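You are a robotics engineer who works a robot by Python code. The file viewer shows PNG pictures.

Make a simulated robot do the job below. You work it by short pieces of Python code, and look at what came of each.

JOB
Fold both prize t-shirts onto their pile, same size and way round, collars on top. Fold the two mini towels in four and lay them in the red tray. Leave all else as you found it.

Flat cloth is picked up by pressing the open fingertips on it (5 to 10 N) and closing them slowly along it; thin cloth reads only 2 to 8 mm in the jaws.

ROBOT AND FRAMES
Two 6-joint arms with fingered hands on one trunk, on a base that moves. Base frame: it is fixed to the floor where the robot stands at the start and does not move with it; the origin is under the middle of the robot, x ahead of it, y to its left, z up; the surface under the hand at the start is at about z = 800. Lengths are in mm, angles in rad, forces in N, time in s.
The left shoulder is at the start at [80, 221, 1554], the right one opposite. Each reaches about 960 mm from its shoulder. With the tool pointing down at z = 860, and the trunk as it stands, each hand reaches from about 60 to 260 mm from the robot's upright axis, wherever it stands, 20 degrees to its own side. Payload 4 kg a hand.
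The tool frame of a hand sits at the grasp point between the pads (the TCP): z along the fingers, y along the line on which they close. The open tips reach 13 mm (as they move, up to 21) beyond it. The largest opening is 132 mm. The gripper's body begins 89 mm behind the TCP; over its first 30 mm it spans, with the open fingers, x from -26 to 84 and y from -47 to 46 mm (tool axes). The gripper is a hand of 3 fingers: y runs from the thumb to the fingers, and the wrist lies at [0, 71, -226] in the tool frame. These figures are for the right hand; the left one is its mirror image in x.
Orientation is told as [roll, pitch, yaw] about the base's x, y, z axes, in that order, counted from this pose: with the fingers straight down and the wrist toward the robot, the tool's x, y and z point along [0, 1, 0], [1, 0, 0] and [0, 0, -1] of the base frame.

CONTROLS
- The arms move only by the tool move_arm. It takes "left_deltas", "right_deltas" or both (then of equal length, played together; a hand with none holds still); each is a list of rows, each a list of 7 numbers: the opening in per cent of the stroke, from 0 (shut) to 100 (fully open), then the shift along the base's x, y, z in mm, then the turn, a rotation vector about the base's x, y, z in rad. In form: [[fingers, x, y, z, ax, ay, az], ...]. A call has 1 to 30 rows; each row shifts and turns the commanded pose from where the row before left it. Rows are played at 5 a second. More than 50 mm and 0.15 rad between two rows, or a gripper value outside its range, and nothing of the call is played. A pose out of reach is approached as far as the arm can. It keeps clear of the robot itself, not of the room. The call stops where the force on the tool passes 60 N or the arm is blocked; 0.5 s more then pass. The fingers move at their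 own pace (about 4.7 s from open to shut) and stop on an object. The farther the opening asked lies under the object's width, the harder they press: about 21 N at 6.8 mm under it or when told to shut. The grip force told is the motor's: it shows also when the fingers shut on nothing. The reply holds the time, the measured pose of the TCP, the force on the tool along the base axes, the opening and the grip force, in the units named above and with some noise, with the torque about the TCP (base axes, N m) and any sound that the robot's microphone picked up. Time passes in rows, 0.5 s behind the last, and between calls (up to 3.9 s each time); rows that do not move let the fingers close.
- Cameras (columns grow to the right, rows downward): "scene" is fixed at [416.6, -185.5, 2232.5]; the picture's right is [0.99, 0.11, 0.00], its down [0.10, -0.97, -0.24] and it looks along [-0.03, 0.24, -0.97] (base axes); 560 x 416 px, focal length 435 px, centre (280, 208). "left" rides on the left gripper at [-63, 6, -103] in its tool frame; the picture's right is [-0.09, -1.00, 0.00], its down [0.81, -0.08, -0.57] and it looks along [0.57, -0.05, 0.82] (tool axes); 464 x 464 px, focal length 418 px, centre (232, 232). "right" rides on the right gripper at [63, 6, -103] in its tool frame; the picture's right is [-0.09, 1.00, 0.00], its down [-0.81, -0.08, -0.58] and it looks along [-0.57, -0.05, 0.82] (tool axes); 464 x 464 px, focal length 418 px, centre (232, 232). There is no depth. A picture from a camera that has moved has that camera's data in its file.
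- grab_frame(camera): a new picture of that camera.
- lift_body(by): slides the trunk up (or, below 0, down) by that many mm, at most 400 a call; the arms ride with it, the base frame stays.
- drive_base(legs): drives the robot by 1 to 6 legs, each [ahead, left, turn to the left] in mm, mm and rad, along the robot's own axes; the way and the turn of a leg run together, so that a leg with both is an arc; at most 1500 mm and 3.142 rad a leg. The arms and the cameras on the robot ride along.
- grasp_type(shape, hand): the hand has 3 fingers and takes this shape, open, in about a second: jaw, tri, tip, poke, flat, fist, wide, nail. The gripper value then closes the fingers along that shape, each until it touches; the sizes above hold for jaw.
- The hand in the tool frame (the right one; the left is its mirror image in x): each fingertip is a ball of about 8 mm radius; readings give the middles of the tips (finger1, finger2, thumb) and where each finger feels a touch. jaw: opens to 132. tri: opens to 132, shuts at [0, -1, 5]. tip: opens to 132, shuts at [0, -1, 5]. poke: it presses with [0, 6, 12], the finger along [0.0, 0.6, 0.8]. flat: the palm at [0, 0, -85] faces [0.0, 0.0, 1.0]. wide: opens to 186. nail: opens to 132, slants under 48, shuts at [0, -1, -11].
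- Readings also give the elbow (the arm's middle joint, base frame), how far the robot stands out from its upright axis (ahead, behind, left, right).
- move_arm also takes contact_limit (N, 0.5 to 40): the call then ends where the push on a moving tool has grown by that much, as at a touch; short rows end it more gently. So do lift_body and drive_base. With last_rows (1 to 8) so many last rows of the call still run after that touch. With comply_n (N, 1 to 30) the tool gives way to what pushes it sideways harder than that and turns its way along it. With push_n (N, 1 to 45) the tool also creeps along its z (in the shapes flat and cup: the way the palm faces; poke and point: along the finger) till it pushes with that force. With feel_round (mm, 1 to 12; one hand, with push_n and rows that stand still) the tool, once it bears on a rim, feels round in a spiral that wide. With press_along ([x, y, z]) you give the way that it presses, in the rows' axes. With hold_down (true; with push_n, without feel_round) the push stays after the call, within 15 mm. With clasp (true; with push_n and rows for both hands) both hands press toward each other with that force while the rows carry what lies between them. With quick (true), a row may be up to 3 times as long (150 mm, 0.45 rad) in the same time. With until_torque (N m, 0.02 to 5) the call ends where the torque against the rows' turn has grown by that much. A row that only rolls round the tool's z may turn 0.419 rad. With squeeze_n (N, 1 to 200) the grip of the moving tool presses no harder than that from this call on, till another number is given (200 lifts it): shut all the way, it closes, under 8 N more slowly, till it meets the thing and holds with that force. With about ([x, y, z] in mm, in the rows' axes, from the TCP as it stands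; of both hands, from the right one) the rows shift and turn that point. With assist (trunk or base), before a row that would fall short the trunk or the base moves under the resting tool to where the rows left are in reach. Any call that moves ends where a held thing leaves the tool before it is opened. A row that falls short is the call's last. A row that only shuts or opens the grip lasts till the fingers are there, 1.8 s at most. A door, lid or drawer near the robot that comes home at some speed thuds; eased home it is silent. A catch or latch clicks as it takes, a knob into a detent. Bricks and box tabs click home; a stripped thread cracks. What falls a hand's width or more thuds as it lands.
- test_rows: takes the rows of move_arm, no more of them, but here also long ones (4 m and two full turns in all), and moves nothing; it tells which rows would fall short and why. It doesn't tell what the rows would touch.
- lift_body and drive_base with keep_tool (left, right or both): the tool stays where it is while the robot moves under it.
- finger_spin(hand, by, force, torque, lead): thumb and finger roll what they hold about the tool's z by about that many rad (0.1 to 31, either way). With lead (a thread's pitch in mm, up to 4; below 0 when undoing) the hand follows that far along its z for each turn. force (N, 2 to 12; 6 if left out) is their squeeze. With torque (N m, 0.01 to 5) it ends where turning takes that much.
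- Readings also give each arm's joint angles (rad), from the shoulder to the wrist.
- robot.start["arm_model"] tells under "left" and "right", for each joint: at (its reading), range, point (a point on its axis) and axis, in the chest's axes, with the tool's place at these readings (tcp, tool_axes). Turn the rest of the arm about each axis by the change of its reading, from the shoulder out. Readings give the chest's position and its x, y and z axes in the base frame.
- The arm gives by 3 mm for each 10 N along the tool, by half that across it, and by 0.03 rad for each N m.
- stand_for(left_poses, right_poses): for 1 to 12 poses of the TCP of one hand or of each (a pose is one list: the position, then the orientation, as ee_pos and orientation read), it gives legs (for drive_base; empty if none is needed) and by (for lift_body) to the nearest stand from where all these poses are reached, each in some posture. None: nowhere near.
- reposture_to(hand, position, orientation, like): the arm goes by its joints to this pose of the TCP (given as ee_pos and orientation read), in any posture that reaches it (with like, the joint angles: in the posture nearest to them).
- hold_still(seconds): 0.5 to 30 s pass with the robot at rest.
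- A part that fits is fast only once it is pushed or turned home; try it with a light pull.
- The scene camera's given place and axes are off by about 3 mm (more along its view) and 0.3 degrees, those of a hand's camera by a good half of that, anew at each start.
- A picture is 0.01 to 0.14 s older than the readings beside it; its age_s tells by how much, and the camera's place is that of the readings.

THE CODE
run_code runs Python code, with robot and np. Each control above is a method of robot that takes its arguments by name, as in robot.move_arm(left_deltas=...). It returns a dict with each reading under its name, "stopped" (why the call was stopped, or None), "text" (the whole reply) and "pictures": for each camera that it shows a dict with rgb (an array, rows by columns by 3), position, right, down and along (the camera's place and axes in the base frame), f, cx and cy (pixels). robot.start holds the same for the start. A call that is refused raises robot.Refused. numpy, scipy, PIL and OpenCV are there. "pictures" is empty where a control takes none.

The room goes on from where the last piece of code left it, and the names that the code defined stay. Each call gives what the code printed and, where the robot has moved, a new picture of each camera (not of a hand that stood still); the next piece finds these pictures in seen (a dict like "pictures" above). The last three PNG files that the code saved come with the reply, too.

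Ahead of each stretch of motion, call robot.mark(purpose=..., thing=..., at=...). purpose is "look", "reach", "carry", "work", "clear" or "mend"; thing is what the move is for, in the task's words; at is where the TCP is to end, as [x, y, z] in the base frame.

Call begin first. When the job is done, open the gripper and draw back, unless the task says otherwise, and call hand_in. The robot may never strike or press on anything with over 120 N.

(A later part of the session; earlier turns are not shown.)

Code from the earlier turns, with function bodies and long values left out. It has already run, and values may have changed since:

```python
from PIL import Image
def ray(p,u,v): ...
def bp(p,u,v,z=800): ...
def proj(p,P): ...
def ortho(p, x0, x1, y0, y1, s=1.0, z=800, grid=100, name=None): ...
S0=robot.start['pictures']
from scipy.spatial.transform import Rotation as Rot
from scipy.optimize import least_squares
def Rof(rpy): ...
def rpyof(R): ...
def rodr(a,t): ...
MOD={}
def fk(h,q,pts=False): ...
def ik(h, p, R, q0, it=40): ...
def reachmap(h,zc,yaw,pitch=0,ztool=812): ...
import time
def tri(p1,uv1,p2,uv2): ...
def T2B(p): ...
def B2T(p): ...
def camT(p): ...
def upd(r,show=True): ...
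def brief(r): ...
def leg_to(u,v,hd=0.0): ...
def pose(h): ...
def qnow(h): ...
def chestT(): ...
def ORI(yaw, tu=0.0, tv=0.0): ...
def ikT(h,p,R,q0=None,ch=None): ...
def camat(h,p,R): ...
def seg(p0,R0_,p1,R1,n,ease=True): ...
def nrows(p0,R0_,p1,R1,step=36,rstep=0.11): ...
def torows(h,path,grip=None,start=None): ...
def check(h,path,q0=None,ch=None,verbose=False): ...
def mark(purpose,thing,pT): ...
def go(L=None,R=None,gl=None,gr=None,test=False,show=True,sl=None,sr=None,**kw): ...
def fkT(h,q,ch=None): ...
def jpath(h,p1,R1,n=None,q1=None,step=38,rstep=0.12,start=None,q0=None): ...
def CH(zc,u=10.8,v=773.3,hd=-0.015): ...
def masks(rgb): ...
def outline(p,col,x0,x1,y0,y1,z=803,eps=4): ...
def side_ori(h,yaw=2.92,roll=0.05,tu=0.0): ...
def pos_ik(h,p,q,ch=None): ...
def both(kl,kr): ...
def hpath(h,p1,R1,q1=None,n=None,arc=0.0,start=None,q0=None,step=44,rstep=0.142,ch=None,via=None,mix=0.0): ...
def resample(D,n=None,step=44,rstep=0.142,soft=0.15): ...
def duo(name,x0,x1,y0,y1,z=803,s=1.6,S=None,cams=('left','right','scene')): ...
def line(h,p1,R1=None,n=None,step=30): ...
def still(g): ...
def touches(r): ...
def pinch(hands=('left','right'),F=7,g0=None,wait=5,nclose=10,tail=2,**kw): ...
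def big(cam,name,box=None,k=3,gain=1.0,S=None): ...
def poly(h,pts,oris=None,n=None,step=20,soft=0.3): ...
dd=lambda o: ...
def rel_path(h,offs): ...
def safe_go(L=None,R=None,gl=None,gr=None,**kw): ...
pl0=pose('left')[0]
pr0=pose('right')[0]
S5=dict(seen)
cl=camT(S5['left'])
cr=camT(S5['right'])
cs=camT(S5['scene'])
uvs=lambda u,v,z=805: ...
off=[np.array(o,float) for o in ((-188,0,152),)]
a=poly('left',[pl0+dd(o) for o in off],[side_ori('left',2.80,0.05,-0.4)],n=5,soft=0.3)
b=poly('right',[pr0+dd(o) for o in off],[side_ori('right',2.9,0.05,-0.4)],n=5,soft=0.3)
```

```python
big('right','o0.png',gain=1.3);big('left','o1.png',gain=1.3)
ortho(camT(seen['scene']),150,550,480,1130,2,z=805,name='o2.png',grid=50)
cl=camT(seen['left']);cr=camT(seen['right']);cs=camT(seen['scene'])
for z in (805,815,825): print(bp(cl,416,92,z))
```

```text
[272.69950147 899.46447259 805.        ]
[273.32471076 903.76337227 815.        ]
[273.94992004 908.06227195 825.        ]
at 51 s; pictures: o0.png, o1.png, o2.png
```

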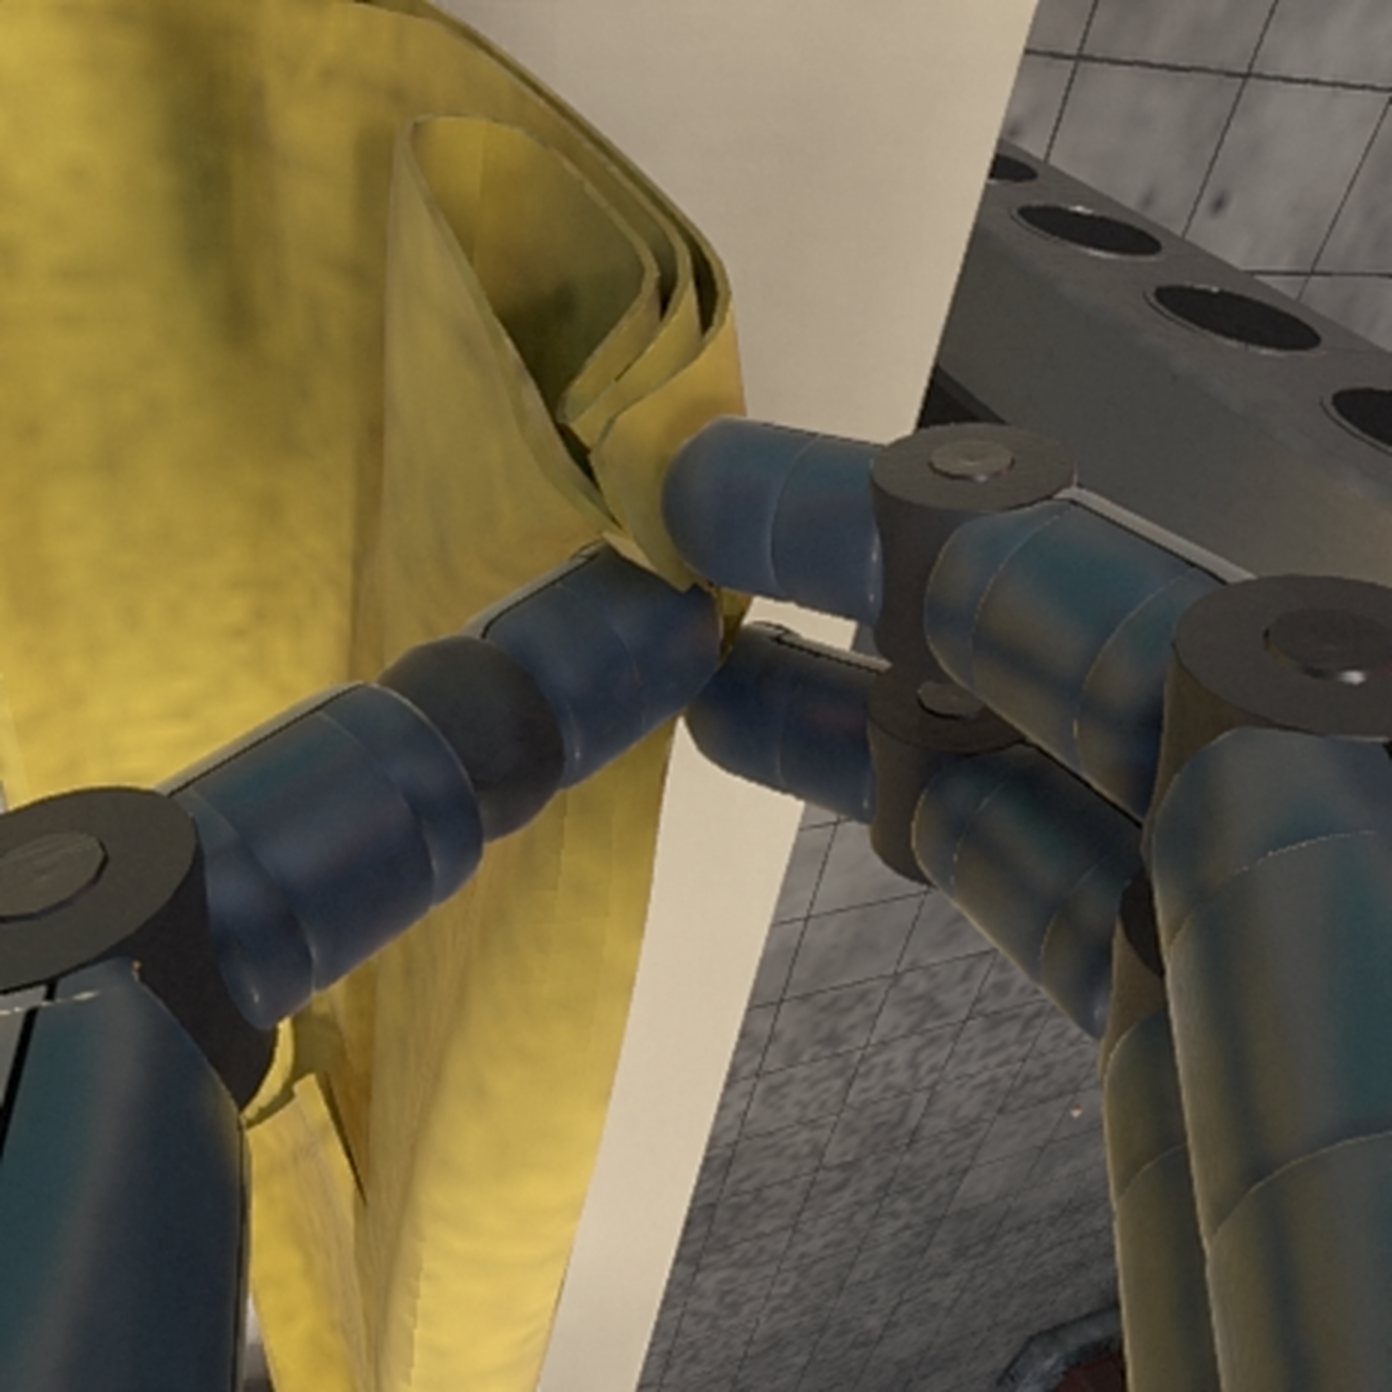

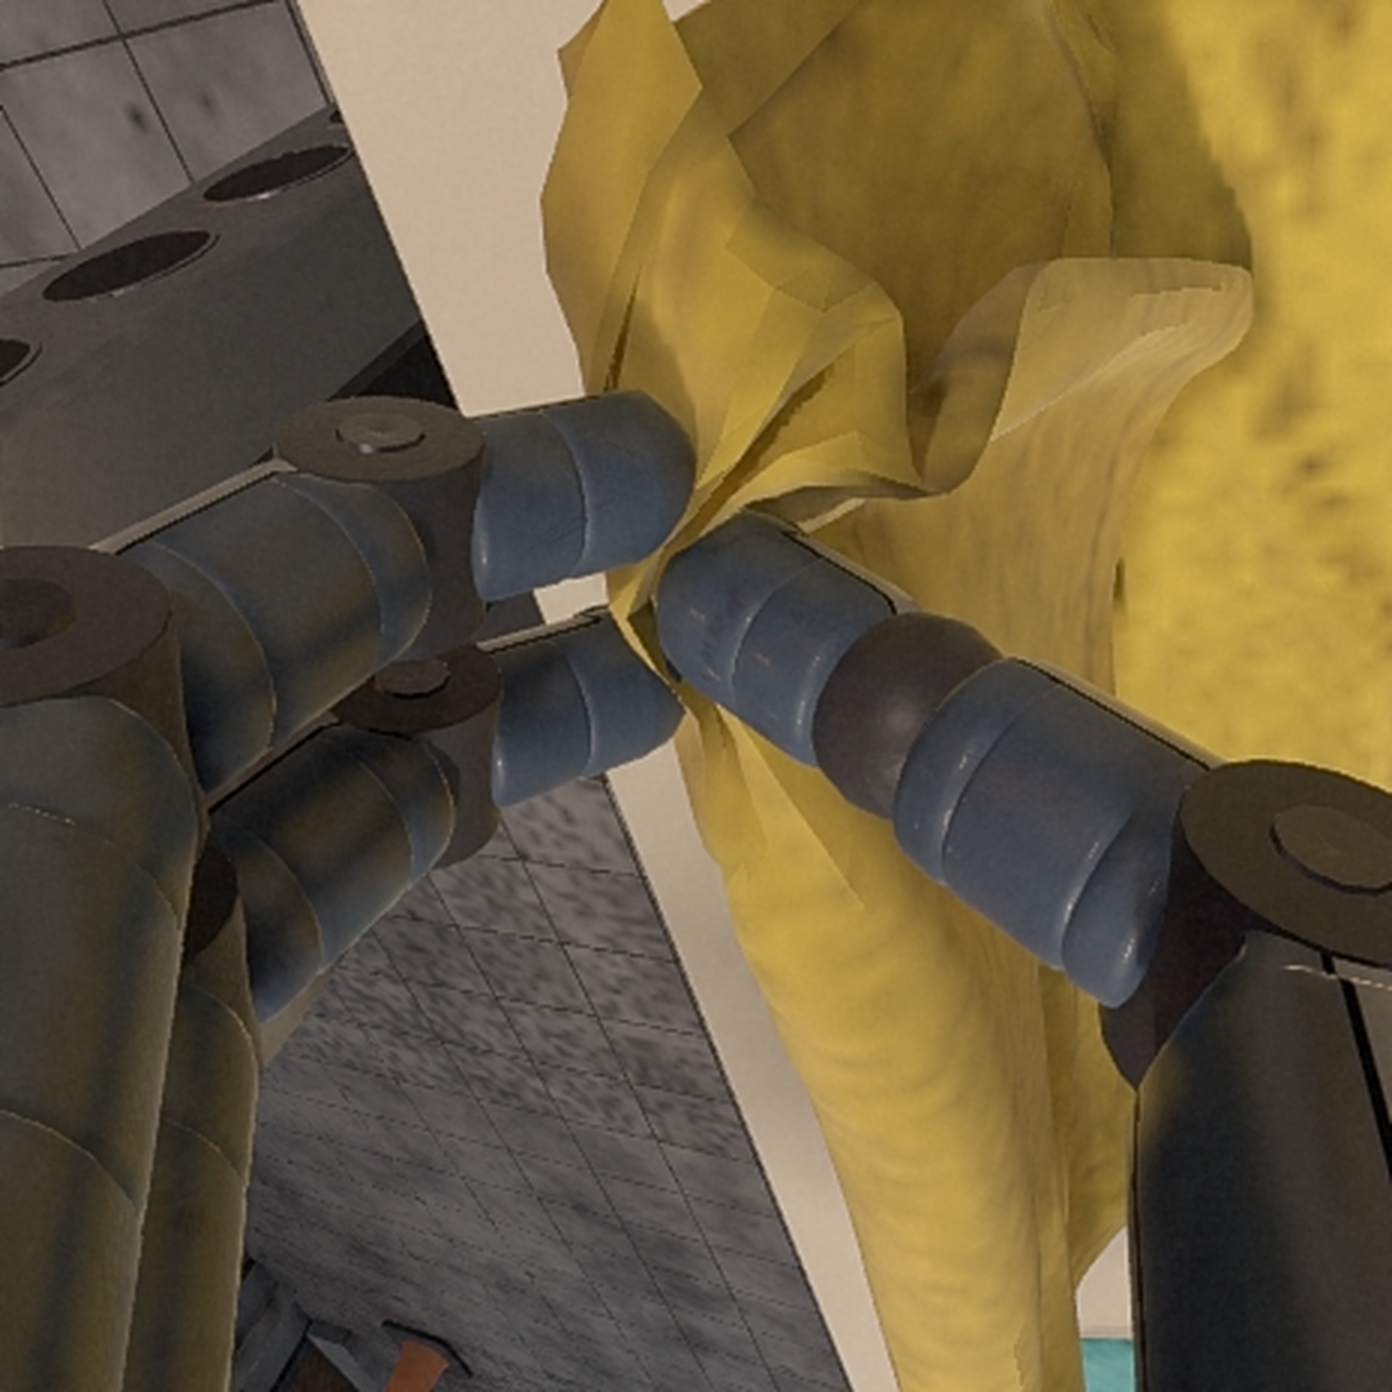

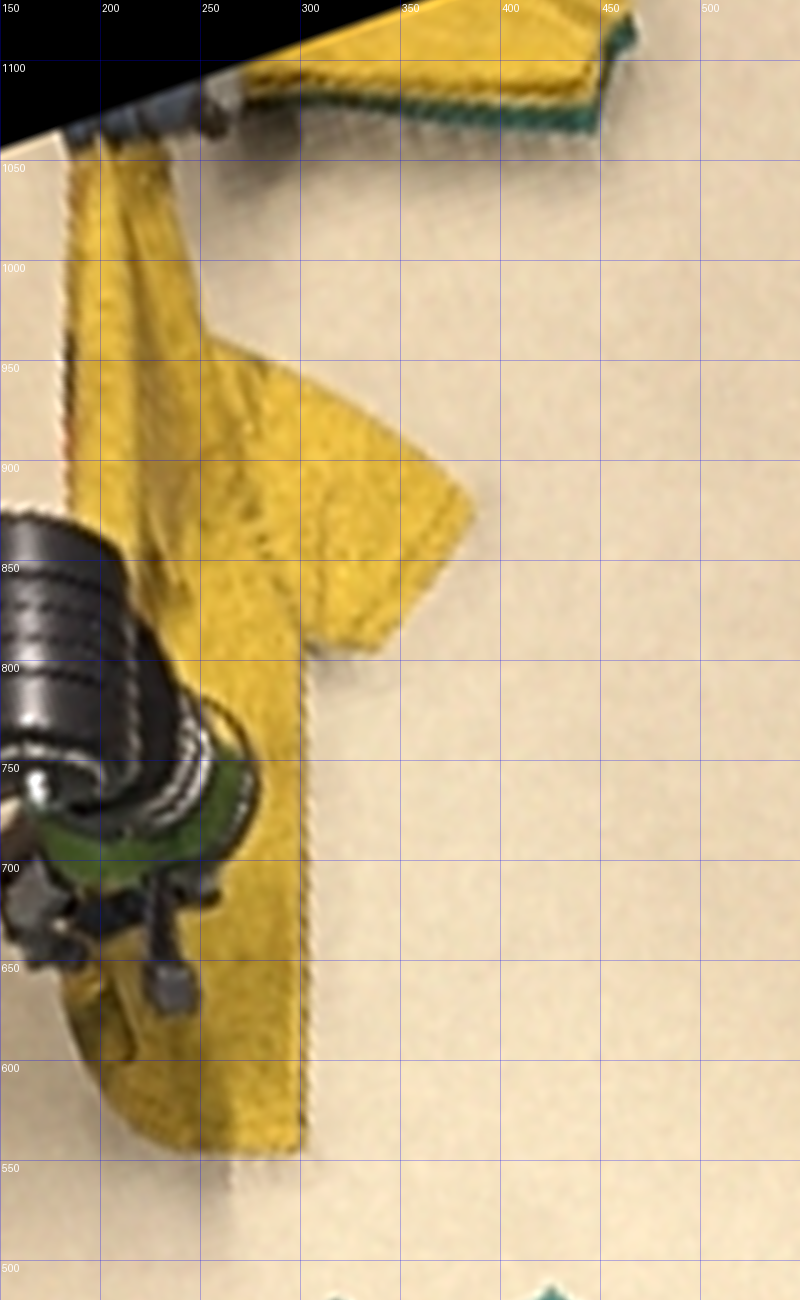

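```python
off=[np.array(o,float) for o in ((-160,0,146),(-125,0,134),(-85,0,106),(-45,0,68),(-15,0,34),(4,0,13))]
yl=[2.78,2.78,2.78,2.8,2.8,2.8];yr=[2.9]*6;tu=[-0.36,-0.3,-0.3,-0.3,-0.33,-0.35]
a=poly('left',[pl0+dd(o) for o in off],[side_ori('left',y,0.05,t) for y,t in zip(yl,tu)],n=16,soft=0.25);b=poly('right',[pr0+dd(o) for o in off],[side_ori('right',y,0.05,t) for y,t in zip(yr,tu)],n=16,soft=0.25)
mark('work','yellow t-shirt, fold far side under',a[-1][0])
r=safe_go(a,b)
ortho(camT(robot.grab_frame('scene')['pictures']['scene']),150,550,480,1130,2,z=805,name='o2.png',grid=50)
```

```text
left (np.True_, np.float64(0.061), np.float64(0.07))
right (np.True_, np.float64(0.082), np.float64(0.07))
t 55.6 stopped: None
  left T [426.6 932.9 826. ] rpyT [ 0.169 -0.305  2.773] F [-0.3 -0.8  0.7] gap 8.4 grip 20.8 q [-0.056, -0.04, 0.0, 1.37, 0.283, -1.0, 2.815]
  right T [416.  572.9 826. ] rpyT [-0.14  -0.326 -2.878] F [-0.4  0.5 -0.2] gap 7.6 grip 20.7 q [0.009, -0.051, 0.0, 1.384, 0.246, -1.014, 2.826]
  base T [ 10.8 773.3] head -0.015 chest [190.4, 751.1, 1554.2]
Traceback (most recent call last):
  File "code33", line 7, in <module>
    ortho(camT(robot.grab_frame('scene')['pictures']['scene']),150,550,480,1130,2,z=805,name='o2.png',grid=50)
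               ~~~~~~~~~~~~~~~~^^^^^^^^^
TypeError: Robot.__getattr__.<locals>.call() takes 0 positional arguments but 1 was given
at 56 s; pictures: scene, right, left
```

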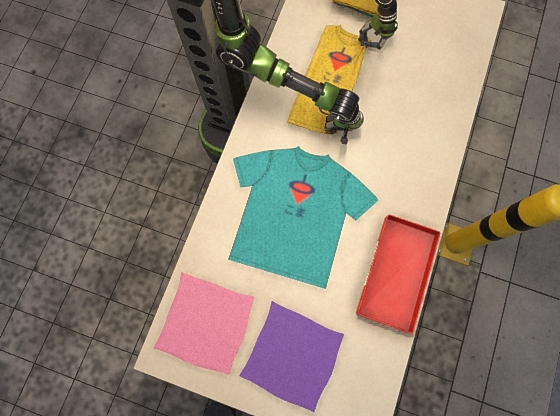

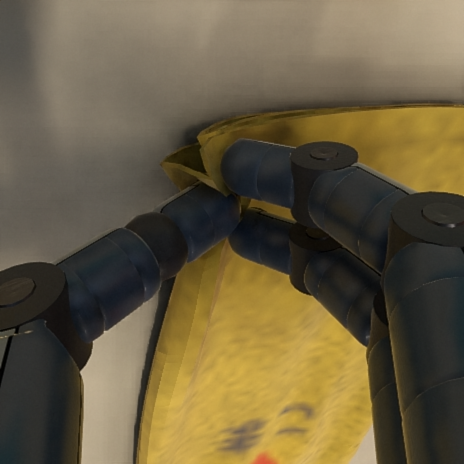

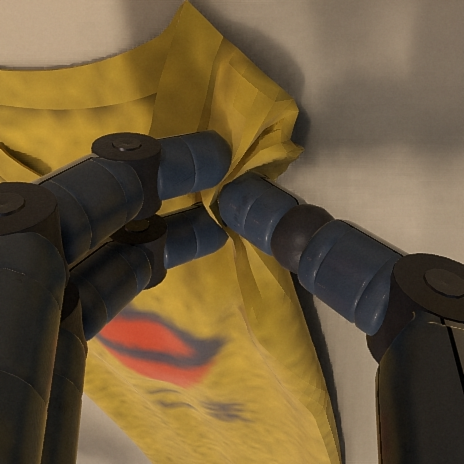

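```python
ortho(camT(seen['scene']),150,550,480,1130,2,z=812,name='o2.png',grid=50)
duo('o0.png',180,520,500,1030,z=812,s=2,cams=('left','right'))
```

```text
at 56 s; pictures: o2.png, o0.png
```

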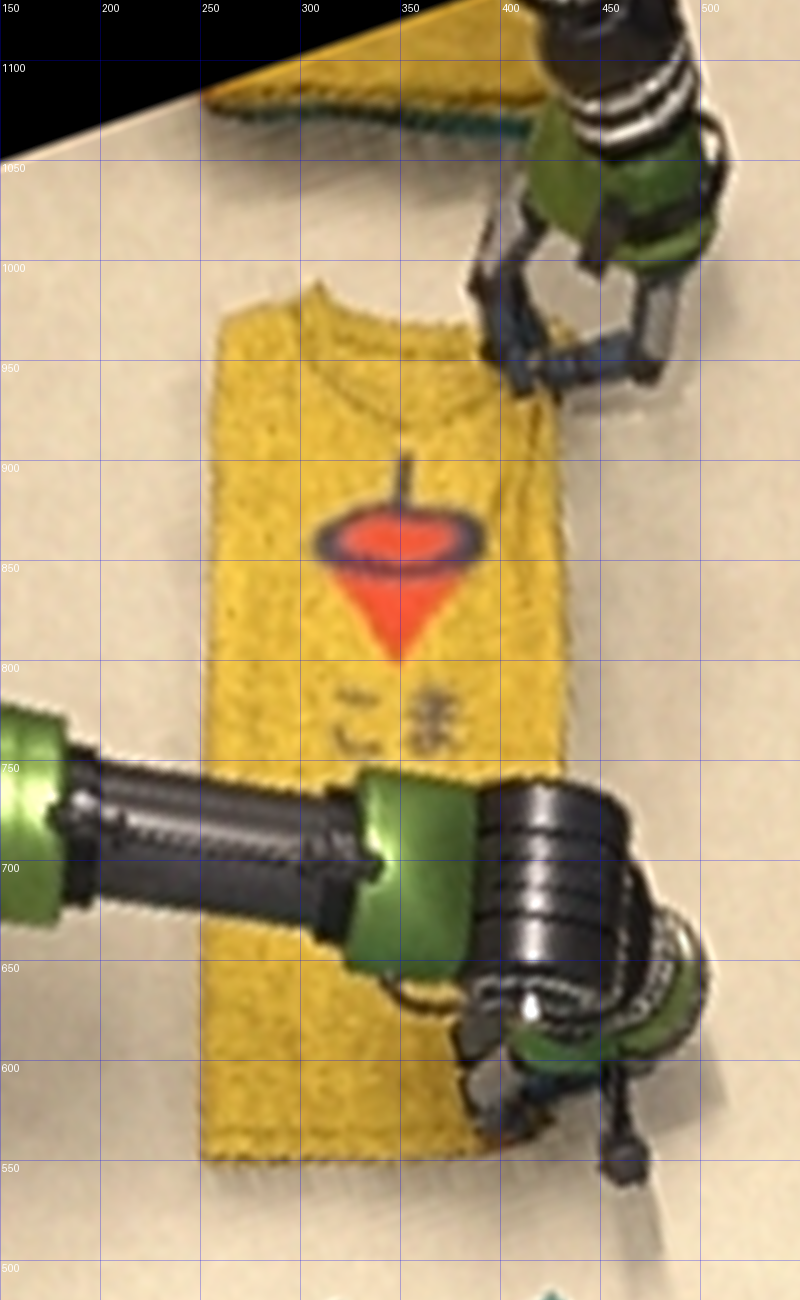

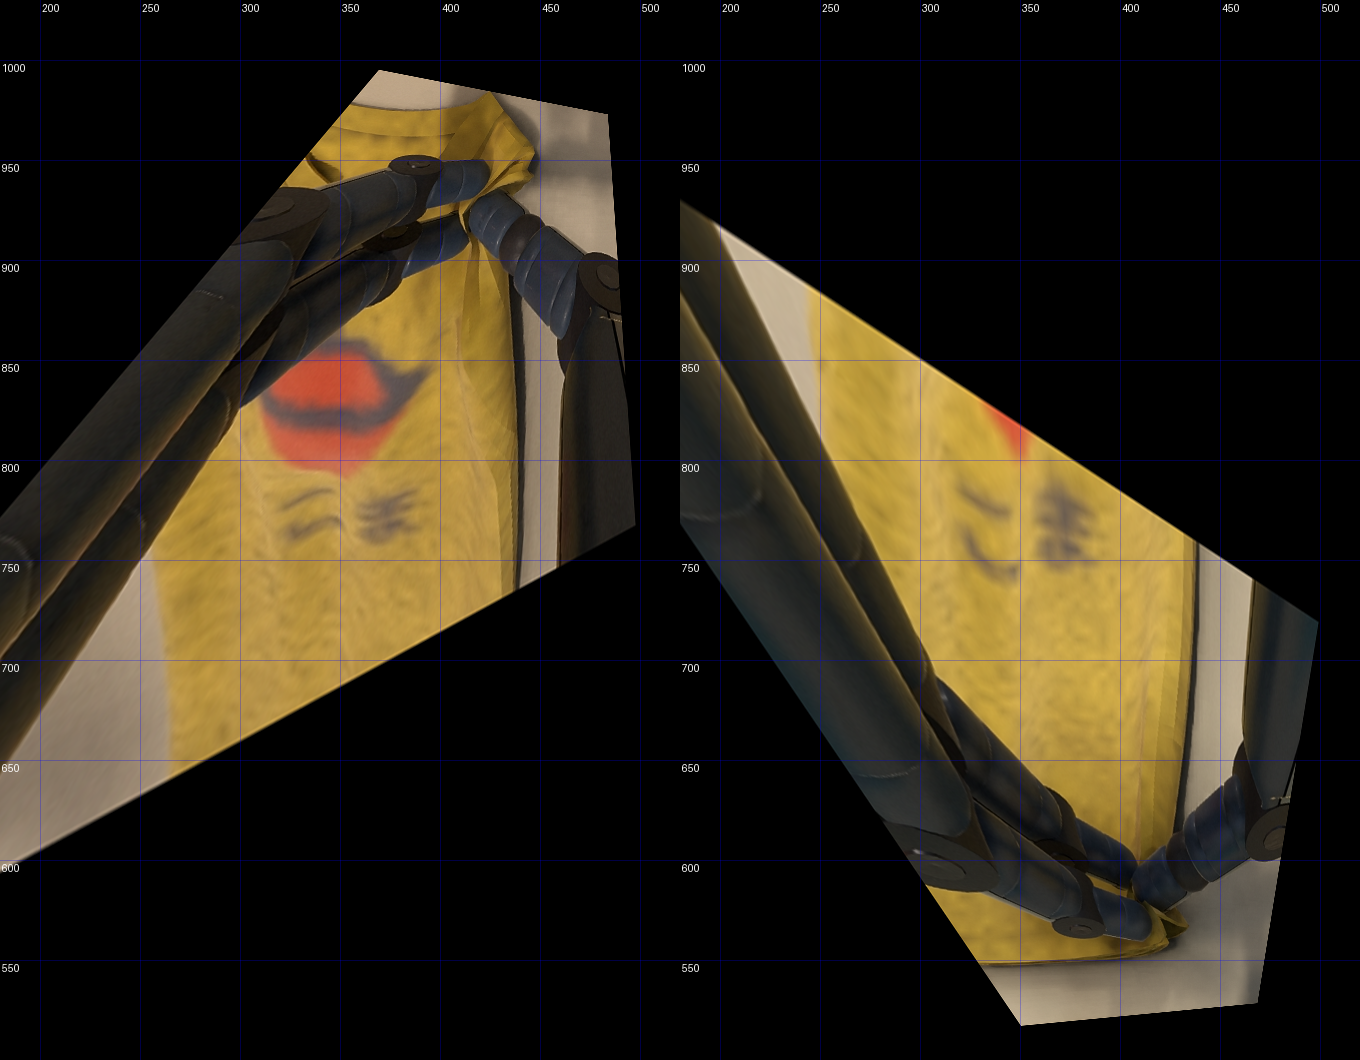

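```python
HS=68.0
def pairpose(c,phi,tilt,hs=HS,roll=0.08):
    # phi=0: left hand near, right hand far, collar half on the +v side; phi=-pi/2: collar half on the +u side
    Rz=Rot.from_euler('z',phi).as_matrix(); e=Rz@np.array([1.,0,0]); Rt=Rot.from_rotvec(e*tilt).as_matrix()
    RL=Rt@Rz@ORI(np.pi/2,roll,0); RR=Rt@Rz@ORI(-np.pi/2,-roll,0)
    c=np.array(c,float)
    return (c-e*hs,RL),(c+e*hs,RR)
def optpath(h,targets,qa,qb,ch,wo=(60,25),ws=60):
    n=len(targets); m=MOD[h]; c,C=ch
    Q0=np.array([qa+(qb-qa)*(i+1)/n for i in range(n)])
    def res(x):
        Q=np.vstack([qa,x.reshape(n-1,6),qb]); out=[]
        for q,(p,R) in zip(Q[1:-1],targets[:-1]):
            pf,Rf=fkT(h,q,ch); e=R.T@Rot.from_matrix(Rf@R.T).as_rotvec()
            out+=[(pf-p)*3,e*np.array([wo[1],wo[0],wo[0]]),200*np.maximum(0,np.maximum(m['rng'][:,0]+0.08-q,q-m['rng'][:,1]+0.08))]
        out.append(ws*np.diff(Q,2,axis=0).ravel()*np.tile([1,1,1,3,1,3],n-1)); out.append(8*np.diff(Q,1,axis=0).ravel())
        return np.concatenate(out)
    s=least_squares(res,Q0[:-1].ravel(),max_nfev=40)
    return np.vstack([s.x.reshape(n-1,6),qb])
chP=CH(1554,-200,980,0.0)
cA=np.array([338-200,980-15,1075.]);cB=np.array([455,1151,1075.])
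(LA,RA)=pairpose(cA,-0.035,0);TB=0.7;(LB,RB)=pairpose(cB,-np.pi/2,TB)
qLA=ikT('left',*LA,[-0.6,-0.3,2.2,0.6,-1.3,1.7],chP);qRA=ikT('right',*RA,[-0.4,-0.3,2.2,0.6,-1.3,1.7],chP)
qLB=ikT('left',*LB,[0,0.2,1.5,0,-1.7,0],chP);qRB=ikT('right',*RB,[-0.6,-0.1,1.8,1.6,0.6,2.2],chP)
for x in (qLA,qRA,qLB,qRB): print(x[0].round(2),x[1],round(x[2],2))
for tb in (0.4,0.55,0.7):
    for c in ((455,1151,1075),(350,1151,970),(250,1151,860)):
        l,r_=pairpose(c,-np.pi/2,tb)
        x=ikT('left',*l,qLB[0],chP);y=ikT('right',*r_,qRB[0],chP)
        print(tb,c,x[0].round(2),round(x[2],2),y[0].round(2),y[1],round(y[2],2))
cr=camT(robot.grab_frame(camera='right')['pictures']['right'])
```

```text
[-0.74 -0.33  2.34  0.47 -1.48  2.34] True 0.22
[-0.37  0.02  2.01  0.67 -1.74  2.22] True 0.27
[ 0.08  0.32  1.6   0.07 -1.93 -0.1 ] True 0.08
[-0.68  0.29  1.38  1.98  0.67  1.25] True 0.88
0.4 (455, 1151, 1075) [ 0.07  0.51  1.35  0.05 -2.17 -0.09] -0.16 [-0.63  0.4   1.37  2.47  0.86  0.84] True 0.39
0.4 (350, 1151, 970) [ 0.08  0.19  1.52  0.04 -2.02 -0.11] -0.01 [-0.77  0.17  1.39  2.23  0.81  1.17] True 0.63
0.4 (250, 1151, 860) [ 0.11 -0.06  1.49  0.03 -1.74 -0.15] 0.27 [-0.95  0.07  1.18  1.92  0.82  1.66] True 0.92
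0.55 (455, 1151, 1075) [ 0.07  0.41  1.49  0.06 -2.06 -0.09] -0.05 [-0.65  0.34  1.39  2.26  0.75  1.  ] True 0.6
0.55 (350, 1151, 970) [ 0.09  0.09  1.63  0.05 -1.88 -0.12] 0.13 [-0.81  0.13  1.36  1.96  0.77  1.41] True 0.9
0.55 (250, 1151, 860) [ 0.12 -0.14  1.56  0.04 -1.57 -0.17] 0.43 [-1.01  0.06  1.1   1.67  0.88  1.9 ] True 0.86
0.7 (455, 1151, 1075) [ 0.08  0.32  1.6   0.07 -1.93 -0.1 ] 0.08 [-0.68  0.29  1.38  1.98  0.67  1.25] True 0.88
0.7 (350, 1151, 970) [ 0.1   0.    1.7   0.06 -1.71 -0.14] 0.3 [-0.84  0.11  1.31  1.66  0.77  1.68] True 1.02
0.7 (250, 1151, 860) [ 0.13 -0.22  1.6   0.06 -1.39 -0.19] 0.62 [-1.06  0.09  0.98  1.44  0.99  2.12] True 0.81
at 56 s; pictures: none, as the robot has not moved
```

```python
def plan_turn(cA,phiA,cB,TB,ch,qLA,qRA,n=20,hs=HS,pw=1.0,tw=1.0,cw=1.0,verbose=True):
    TL=[];TR=[]
    for i in range(1,n+1):
        s=i/n; s=0.8*s+0.2*(1-np.cos(np.pi*s))/2
        l,r_=pairpose(cA+(cB-cA)*s**cw,phiA+(-np.pi/2-phiA)*s**pw,TB*s**tw,hs); TL.append(l);TR.append(r_)
    qRB=ikT('right',*TR[-1],[-0.68,0.29,1.38,1.98,0.67,1.25],ch)[0]; qLB=ikT('left',*TL[-1],[0.08,0.32,1.6,0.07,-1.93,-0.1],ch)[0]
    QR=optpath('right',TR,qRA,qRB,ch); QL=optpath('left',TL,qLA,qLB,ch)
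    PL=[fkT('left',q,ch) for q in QL];PR=[fkT('right',q,ch) for q in QR]
    if verbose:
        for i in range(n):
            eR=TR[i][1].T@Rot.from_matrix(PR[i][1]@TR[i][1].T).as_rotvec();eL=TL[i][1].T@Rot.from_matrix(PL[i][1]@TL[i][1].T).as_rotvec()
            dr=[Rot.from_matrix(P[i][1]@P[i-1][1].T).magnitude() if i else 0 for P in (PL,PR)]
            print(i,QR[i].round(2),'devR',eR.round(2),'| L',QL[i].round(2),'devL',eL.round(2),'d',round(np.linalg.norm(PL[i][0]-PR[i][0]),1),np.round(dr,2))
    return PL,PR,QL,QR
t0=time.time()
PL,PR,QL,QR=plan_turn(cA,-0.035,cB,0.75,chP,qLA[0],qRA[0],n=18,tw=0.7)
print(time.time()-t0)
```

```text
0 [-0.34  0.03  1.99  0.7  -1.67  2.25] devR [-0.04  0.    0.01] | L [-0.71 -0.28  2.32  0.46 -1.6   2.25] devL [ 0.01 -0.01  0.01] d 136.0 [0 0]
1 [-0.32  0.03  1.97  0.72 -1.6   2.27] devR [-0.04  0.    0.01] | L [-0.68 -0.24  2.3   0.44 -1.7   2.16] devL [-0.02 -0.02  0.01] d 136.0 [0.11 0.09]
2 [-0.29  0.03  1.96  0.74 -1.52  2.3 ] devR [-0.03  0.    0.01] | L [-0.65 -0.2   2.27  0.41 -1.79  2.05] devL [-0.04 -0.02  0.01] d 136.0 [0.11 0.1 ]
3 [-0.27  0.03  1.94  0.76 -1.42  2.32] devR [-0.02  0.    0.  ] | L [-0.61 -0.17  2.24  0.38 -1.86  1.94] devL [-0.06 -0.02  0.01] d 136.0 [0.1  0.11]
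4 [-0.26  0.01  1.93  0.79 -1.3   2.33] devR [0.01 0.   0.  ] | L [-0.57 -0.15  2.23  0.33 -1.91  1.81] devL [-0.08 -0.03 -0.01] d 136.0 [0.1  0.11]
5 [-0.25 -0.01  1.91  0.82 -1.17  2.33] devR [ 0.05  0.   -0.01] | L [-0.53 -0.15  2.21  0.29 -1.93  1.66] devL [-0.1  -0.05 -0.02] d 136.0 [0.1  0.12]
6 [-0.25 -0.03  1.89  0.86 -1.02  2.32] devR [ 0.1  -0.   -0.01] | L [-0.49 -0.14  2.2   0.23 -1.93  1.51] devL [-0.12 -0.06 -0.04] d 136.0 [0.11 0.13]
7 [-0.26 -0.05  1.87  0.91 -0.86  2.29] devR [ 0.15 -0.01 -0.02] | L [-0.44 -0.13  2.18  0.18 -1.93  1.34] devL [-0.15 -0.06 -0.04] d 136.0 [0.11 0.13]
8 [-0.29 -0.07  1.83  0.97 -0.68  2.24] devR [ 0.21 -0.01 -0.02] | L [-0.39 -0.12  2.15  0.14 -1.93  1.18] devL [-0.16 -0.06 -0.04] d 136.0 [0.11 0.13]
9 [-0.33 -0.08  1.79  1.04 -0.49  2.18] devR [ 0.26 -0.02 -0.03] | L [-0.33 -0.09  2.11  0.1  -1.93  1.01] devL [-0.17 -0.04 -0.04] d 136.0 [0.1  0.13]
10 [-0.38 -0.08  1.75  1.12 -0.31  2.1 ] devR [ 0.29 -0.02 -0.02] | L [-0.27 -0.06  2.07  0.07 -1.93  0.84] devL [-0.17 -0.03 -0.03] d 136.0 [0.1  0.12]
11 [-0.44 -0.06  1.69  1.2  -0.13  2.01] devR [ 0.31 -0.02 -0.02] | L [-0.21 -0.02  2.03  0.06 -1.93  0.68] devL [-0.15 -0.01 -0.02] d 136.0 [0.1  0.11]
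12 [-0.5  -0.03  1.64  1.3   0.04  1.91] devR [ 0.31 -0.02 -0.01] | L [-0.15  0.02  1.97  0.05 -1.93  0.53] devL [-0.13  0.   -0.01] d 136.0 [0.09 0.1 ]
13 [-0.56  0.01  1.58  1.41  0.19  1.8 ] devR [ 0.29 -0.02 -0.01] | L [-0.09  0.08  1.91  0.05 -1.93  0.38] devL [-0.1   0.01 -0.01] d 136.0 [0.09 0.09]
14 [-0.61  0.07  1.53  1.52  0.32  1.69] devR [ 0.25 -0.01  0.  ] | L [-0.04  0.13  1.85  0.05 -1.93  0.25] devL [-0.07  0.01 -0.01] d 136.0 [0.08 0.09]
15 [-0.64  0.13  1.48  1.63  0.45  1.57] devR [ 0.18 -0.01  0.01] | L [ 0.    0.18  1.78  0.06 -1.92  0.12] devL [-0.04  0.01 -0.01] d 136.0 [0.08 0.09]
16 [-0.67  0.2   1.43  1.75  0.55  1.46] devR [ 0.1  -0.01  0.01] | L [ 0.04  0.24  1.71  0.06 -1.9   0.01] devL [-0.02  0.01 -0.01] d 136.0 [0.08 0.09]
17 [-0.69  0.27  1.37  1.87  0.66  1.35] devR [ 0. -0. -0.] | L [ 0.08  0.29  1.63  0.07 -1.88 -0.11] devL [ 0.  0. -0.] d 136.0 [0.08 0.1 ]
4.709527254104614
at 56 s; pictures: none, as the robot has not moved
```

```python
offs=[(1,0,1),(3,0,2),(5,0,4),(7,0,8),(8,0,22),(6,0,48)]
gs=[11,16,21,26,30,34]
mark('clear','yellow t-shirt, far fold',pose('left')[0]+offs[-1])
r=safe_go(rel_path('left',offs),rel_path('right',offs),gs,gs)
(Lh,Rh)=pairpose([349,758,905],-0.035,0)
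a,b=both(dict(p1=Lh[0],R1=Lh[1],q1=qLA[0],arc=10),dict(p1=Rh[0],R1=Rh[1],q1=qRA[0],arc=10));n=len(a);print(n)
gg=np.linspace(34,46,n+1)[1:]
mark('reach','yellow t-shirt, middle line',Lh[0])
r=safe_go(a,b,gg,gg)
```

```text
left (np.True_, np.float64(0.146), np.float64(0.1))
right (np.True_, np.float64(0.137), np.float64(0.1))
t 58.3 stopped: None
  left T [431.2 933.4 874.1] rpyT [ 0.167 -0.305  2.773] F [-0.1 -0.3  0.7] gap 44.8 grip 0.1 q [-0.054, -0.063, 0.0, 1.541, 0.262, -1.141, 2.859]
  right T [420.7 573.  874. ] rpyT [-0.138 -0.332 -2.88 ] F [-0.3  0.1 -0.3] gap 44.8 grip 0.2 q [0.005, -0.07, 0.0, 1.552, 0.223, -1.161, 2.869]
  base T [ 10.8 773.3] head -0.015 chest [190.1, 751.1, 1554.2]
11
left (np.True_, np.float64(0.213), np.float64(0.07))
right (np.True_, np.float64(0.2), np.float64(0.1))
t 61.2 stopped: None
  left T [281.3 760.5 905. ] rpyT [-0.084 -0.003  1.533] F [ 0.   0.  -0.4] gap 60.2 grip 0.1 q [-0.742, -0.374, 0.0, 1.878, 0.539, -1.021, 2.089]
  right T [416.8 756.3 905.2] rpyT [-0.08  -0.003 -1.604] F [ 0.  -0.2  0.3] gap 60.0 grip 0.1 q [-0.384, -0.019, 0.0, 1.562, 0.679, -1.354, 1.911]
  base T [ 10.8 773.3] head -0.015 chest [189.6, 751.7, 1554.2]
at 61 s; pictures: scene, right, left
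```

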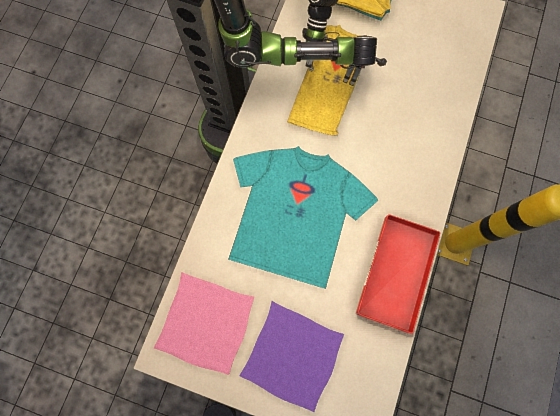

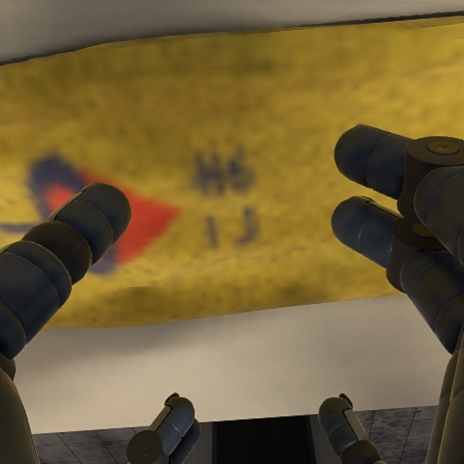

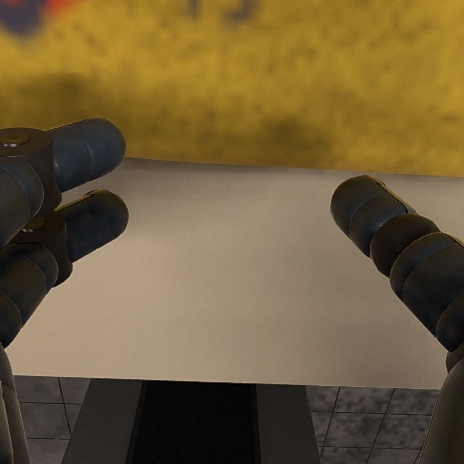

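```python
S6=dict(seen);cl=camT(S6['left']);cr=camT(S6['right'])
duo('o0.png',200,520,520,1020,z=815,s=2,cams=('left','right','scene'))
print('near edge',tri(cl,(230,165),cr,(232,312)), 'text',tri(cl,(193,8),cr,(213,236)))
print('far edge',[bp(cr,230,33,z).round() for z in (805,812,820)])
# test in robot coordinates: same path shifted by the planned drive
sh=np.array([10.8+200,773.3-980,0])
Lu,Ru=pairpose(cA+sh,-0.035,0)
LL=[(pose('left')[0]+[0,0,85],Lu[1]),Lu]+[(p+sh,R) for p,R in PL];RRr=[(pose('right')[0]+[0,0,85],Ru[1]),Ru]+[(p+sh,R) for p,R in PR]
for c,tb in (((400,1151,1020),0.72),((350,1151,965),0.68),((300,1151,910),0.64),((250,1151,860),0.6)):
    l,r_=pairpose(np.array(c)+sh,-np.pi/2,tb);LL.append(l);RRr.append(r_)
t=go(L=LL,R=RRr,test=True)
```

```text
near edge (array([260.70771967, 759.64488989, 817.73962668]), array([263.81311485, 775.49850792, 816.2283604 ])) text (array([327.65308415, 779.03441949, 809.80776672]), array([327.65005432, 779.00330413, 809.80548674]))
far edge [array([438., 755., 805.]), array([440., 754., 812.]), array([442., 754., 820.])]
every row is in reach
left fingertips at the last pose, as now bent (base frame): [[713.0, 858.0, 878.0], [719.0, 881.0, 877.0], [654.0, 884.0, 835.0]]
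right fingertips at the last pose, as now bent (base frame): [[622.0, 740.0, 834.0], [627.0, 764.0, 835.0], [685.0, 737.0, 879.0]]
at 61 s; pictures: scene, o0.png
```

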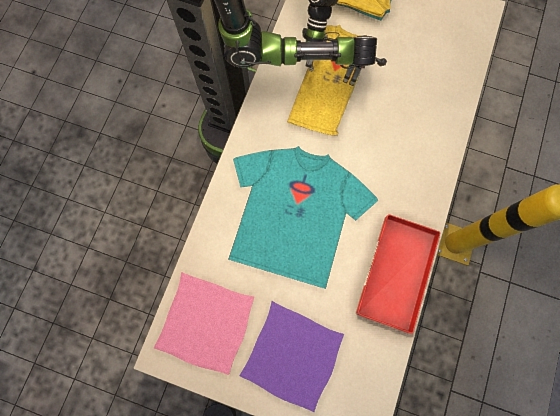

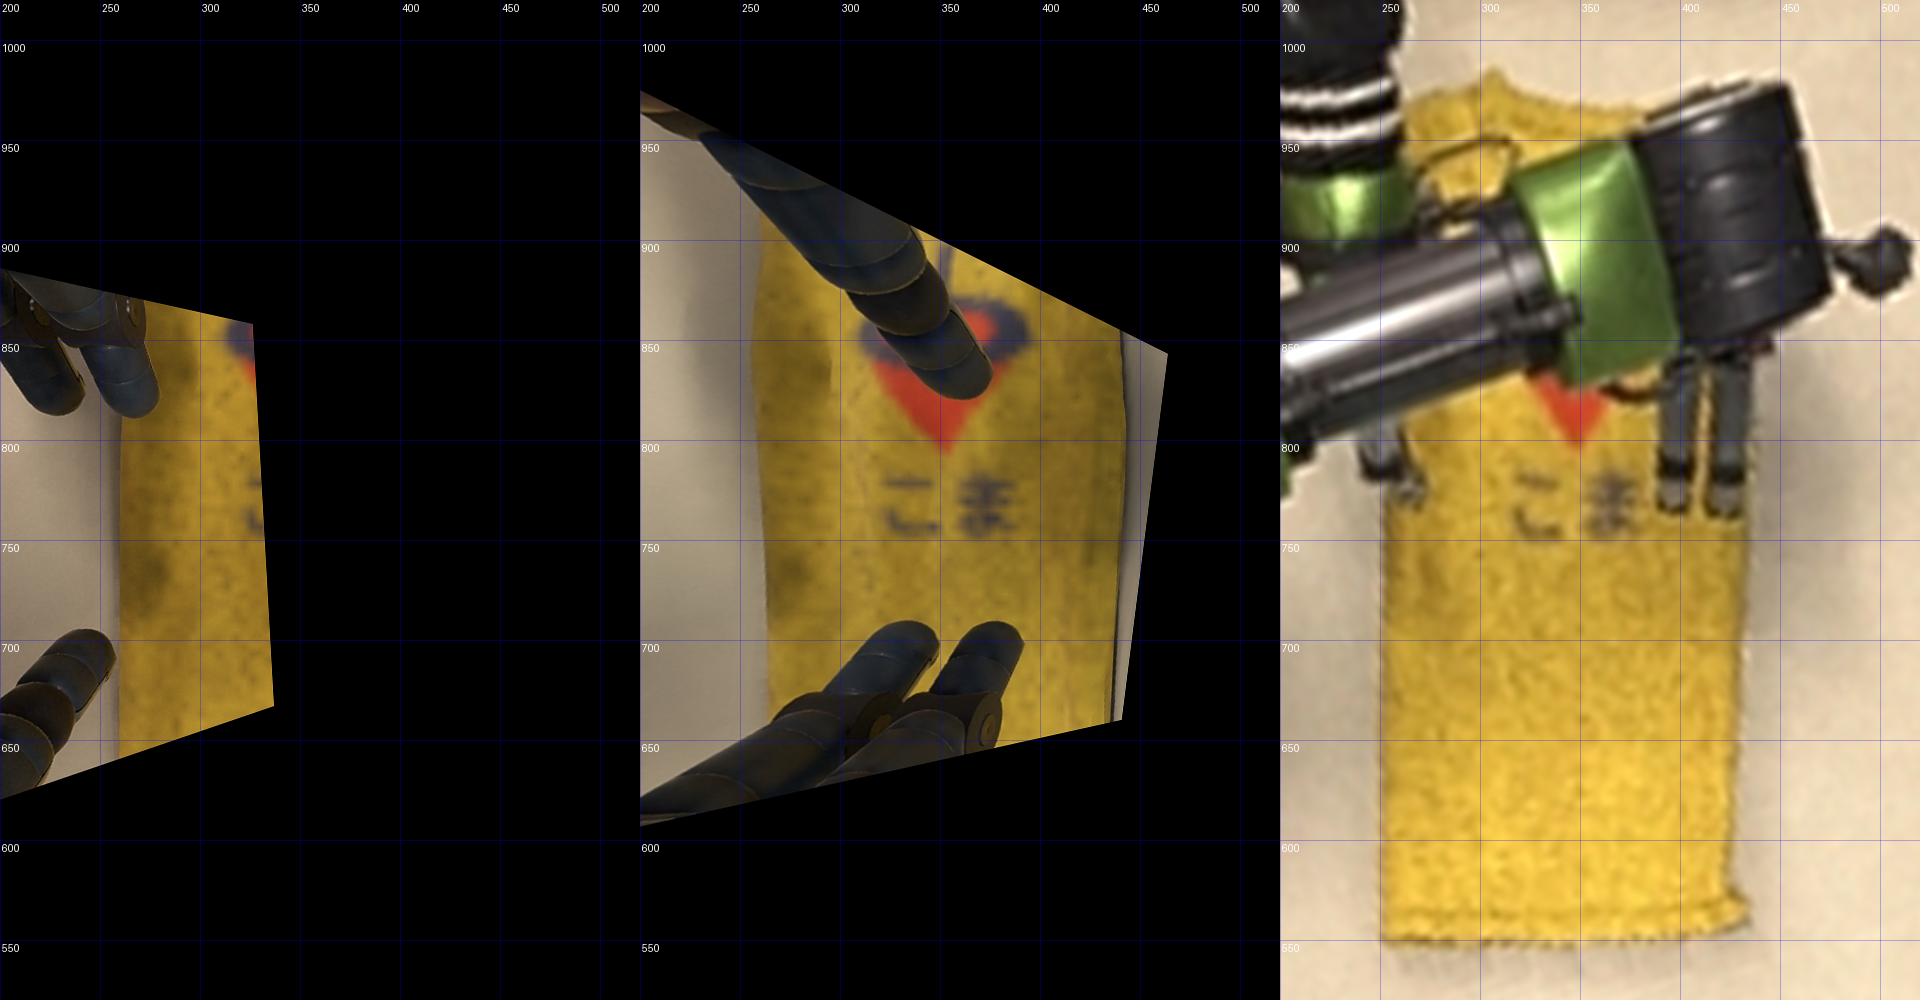

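```python
HS=65.0
Lg,Rg=pairpose([350,758,826],-0.03,0,HS)
mark('reach','yellow t-shirt, middle line',Lg[0])
r=safe_go(line('left',Lg[0],Lg[1],4),line('right',Rg[0],Rg[1],4))
r=pinch(F=8,wait=5,nclose=12,tail=1)
```

```text
left (np.True_, np.float64(0.749), np.float64(0.09))
right (np.True_, np.float64(0.69), np.float64(0.09))
t 62.9 stopped: None
  left T [284.9 760.1 826. ] rpyT [-0.079 -0.003  1.541] F [-0.5 -0.6  0.2] gap 60.2 grip 0.0 q [-0.733, -0.307, 0.0, 1.588, 0.632, -0.84, 1.939]
  right T [415.2 755.6 825.9] rpyT [-0.079  0.007 -1.606] F [-0.1 -0.   0.1] gap 60.0 grip 0.0 q [-0.379, 0.031, 0.0, 1.264, 0.742, -1.164, 1.735]
  base T [ 10.8 773.3] head -0.015 chest [189.7, 751.5, 1554.2]
t 70.5 stopped: None
  left T [285.4 759.3 815.6] rpyT [-0.08  -0.003  1.541] F [0.  1.6 8.3] gap 15.2 grip 21.1 q [-0.733, -0.29, 0.0, 1.543, 0.648, -0.815, 1.915]
  right T [415.2 755.4 814.5] rpyT [-0.077  0.007 -1.606] F [-0.2 -0.5  8.1] gap 13.2 grip 21.3 q [-0.377, 0.047, 0.0, 1.208, 0.754, -1.134, 1.703]
  base T [ 10.8 773.3] head -0.015 chest [188.3, 752.2, 1554.3]
    left_fingertips: [[-12.0, 11.3, 3.0], [12.0, 13.2, 3.7], [0.3, -11.4, 1.5]]
    right_fingertips: [[11.9, 9.4, 3.1], [-12.5, 10.2, 2.6], [0.2, -9.9, 0.5]]
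at 71 s; pictures: scene, right, left
```

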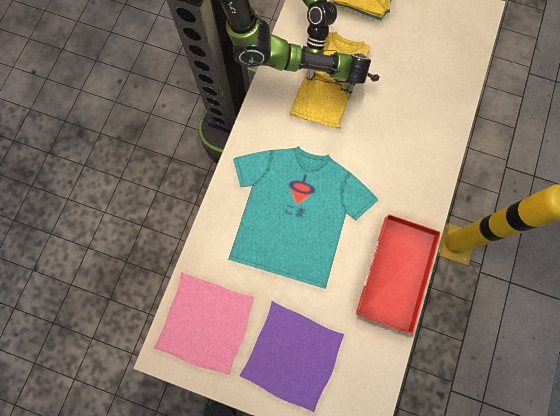

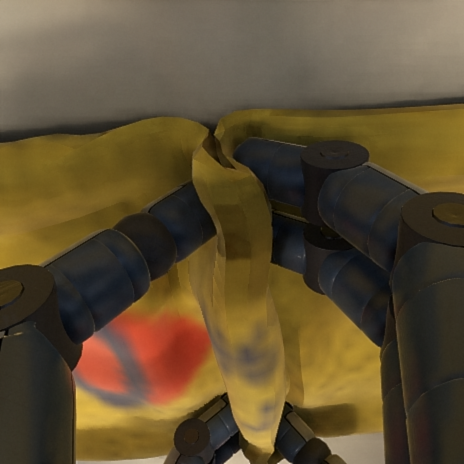

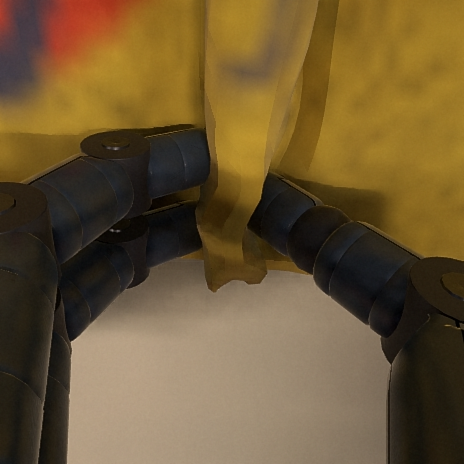

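```python
Lu,Ru=pairpose([350,758,1075],-0.03,0,HS)
mark('work','yellow t-shirt, fold in half',Lu[0])
r=safe_go(poly('left',[Lu[0]],[Lu[1]],n=13,soft=0.6),poly('right',[Ru[0]],[Ru[1]],n=13,soft=0.6))
```

```text
left (np.True_, np.float64(0.231), np.float64(0.08))
right (np.True_, np.float64(0.264), np.float64(0.09))
t 73.6 stopped: None
  left T [ 285.   760.5 1072.2] rpyT [-0.073  0.002  1.541] F [-0.1 -0.2 -0.8] gap 14.6 grip 21.1 q [-0.726, -0.33, 0.0, 2.339, 0.468, -1.473, 2.342]
  right T [ 414.6  755.9 1072.1] rpyT [-0.08  -0.003 -1.597] F [ 0.   0.3 -0.6] gap 12.4 grip 20.7 q [-0.386, 0.021, 0.0, 2.009, 0.674, -1.74, 2.21]
  base T [ 10.8 773.3] head -0.015 chest [189.7, 751.5, 1554.2]
at 74 s; pictures: scene, right, left
```

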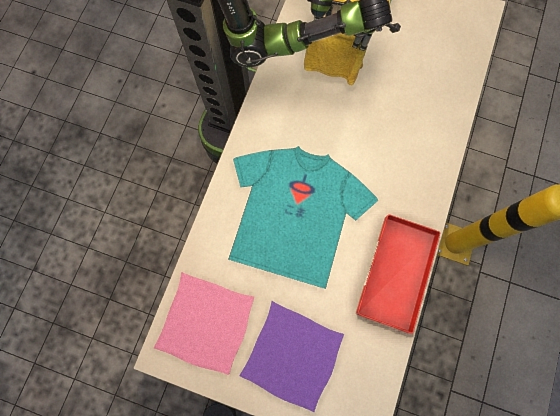

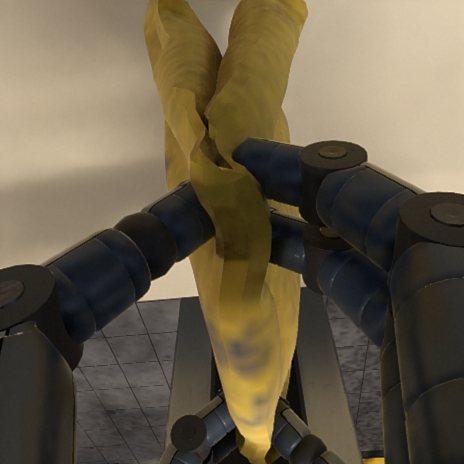

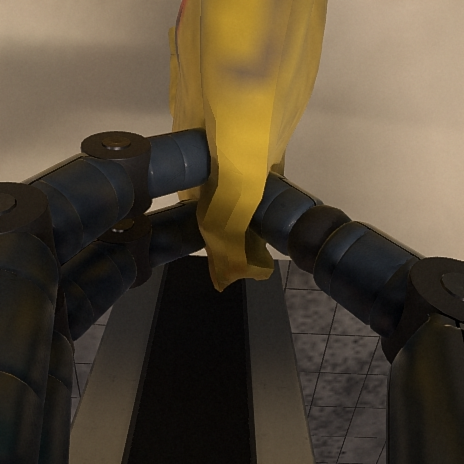

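```python
S7=dict(seen)
big('scene','o0.png',box=(240,0,440,140),k=6,gain=1.2)
ims=[]
for p in (camT(S0['scene']),camT(S7['scene']),camT(S7['right']),camT(S7['left']),camT(S5['right']),camT(S5['left'])):
    q=dict(p);q['rgb']=(255*(p['rgb']/255.)**0.6).astype(np.uint8)
    ims.append(ortho(q,-1300,400,-800,2000,0.3,z=0,grid=200))
I=Image.new('RGB',(ims[0].width*3,ims[0].height*2))
for i,m in enumerate(ims): I.paste(m,((i%3)*m.width,(i//3)*m.height))
I.save('o1.png')
```

```text
at 74 s; pictures: o0.png, o1.png
```

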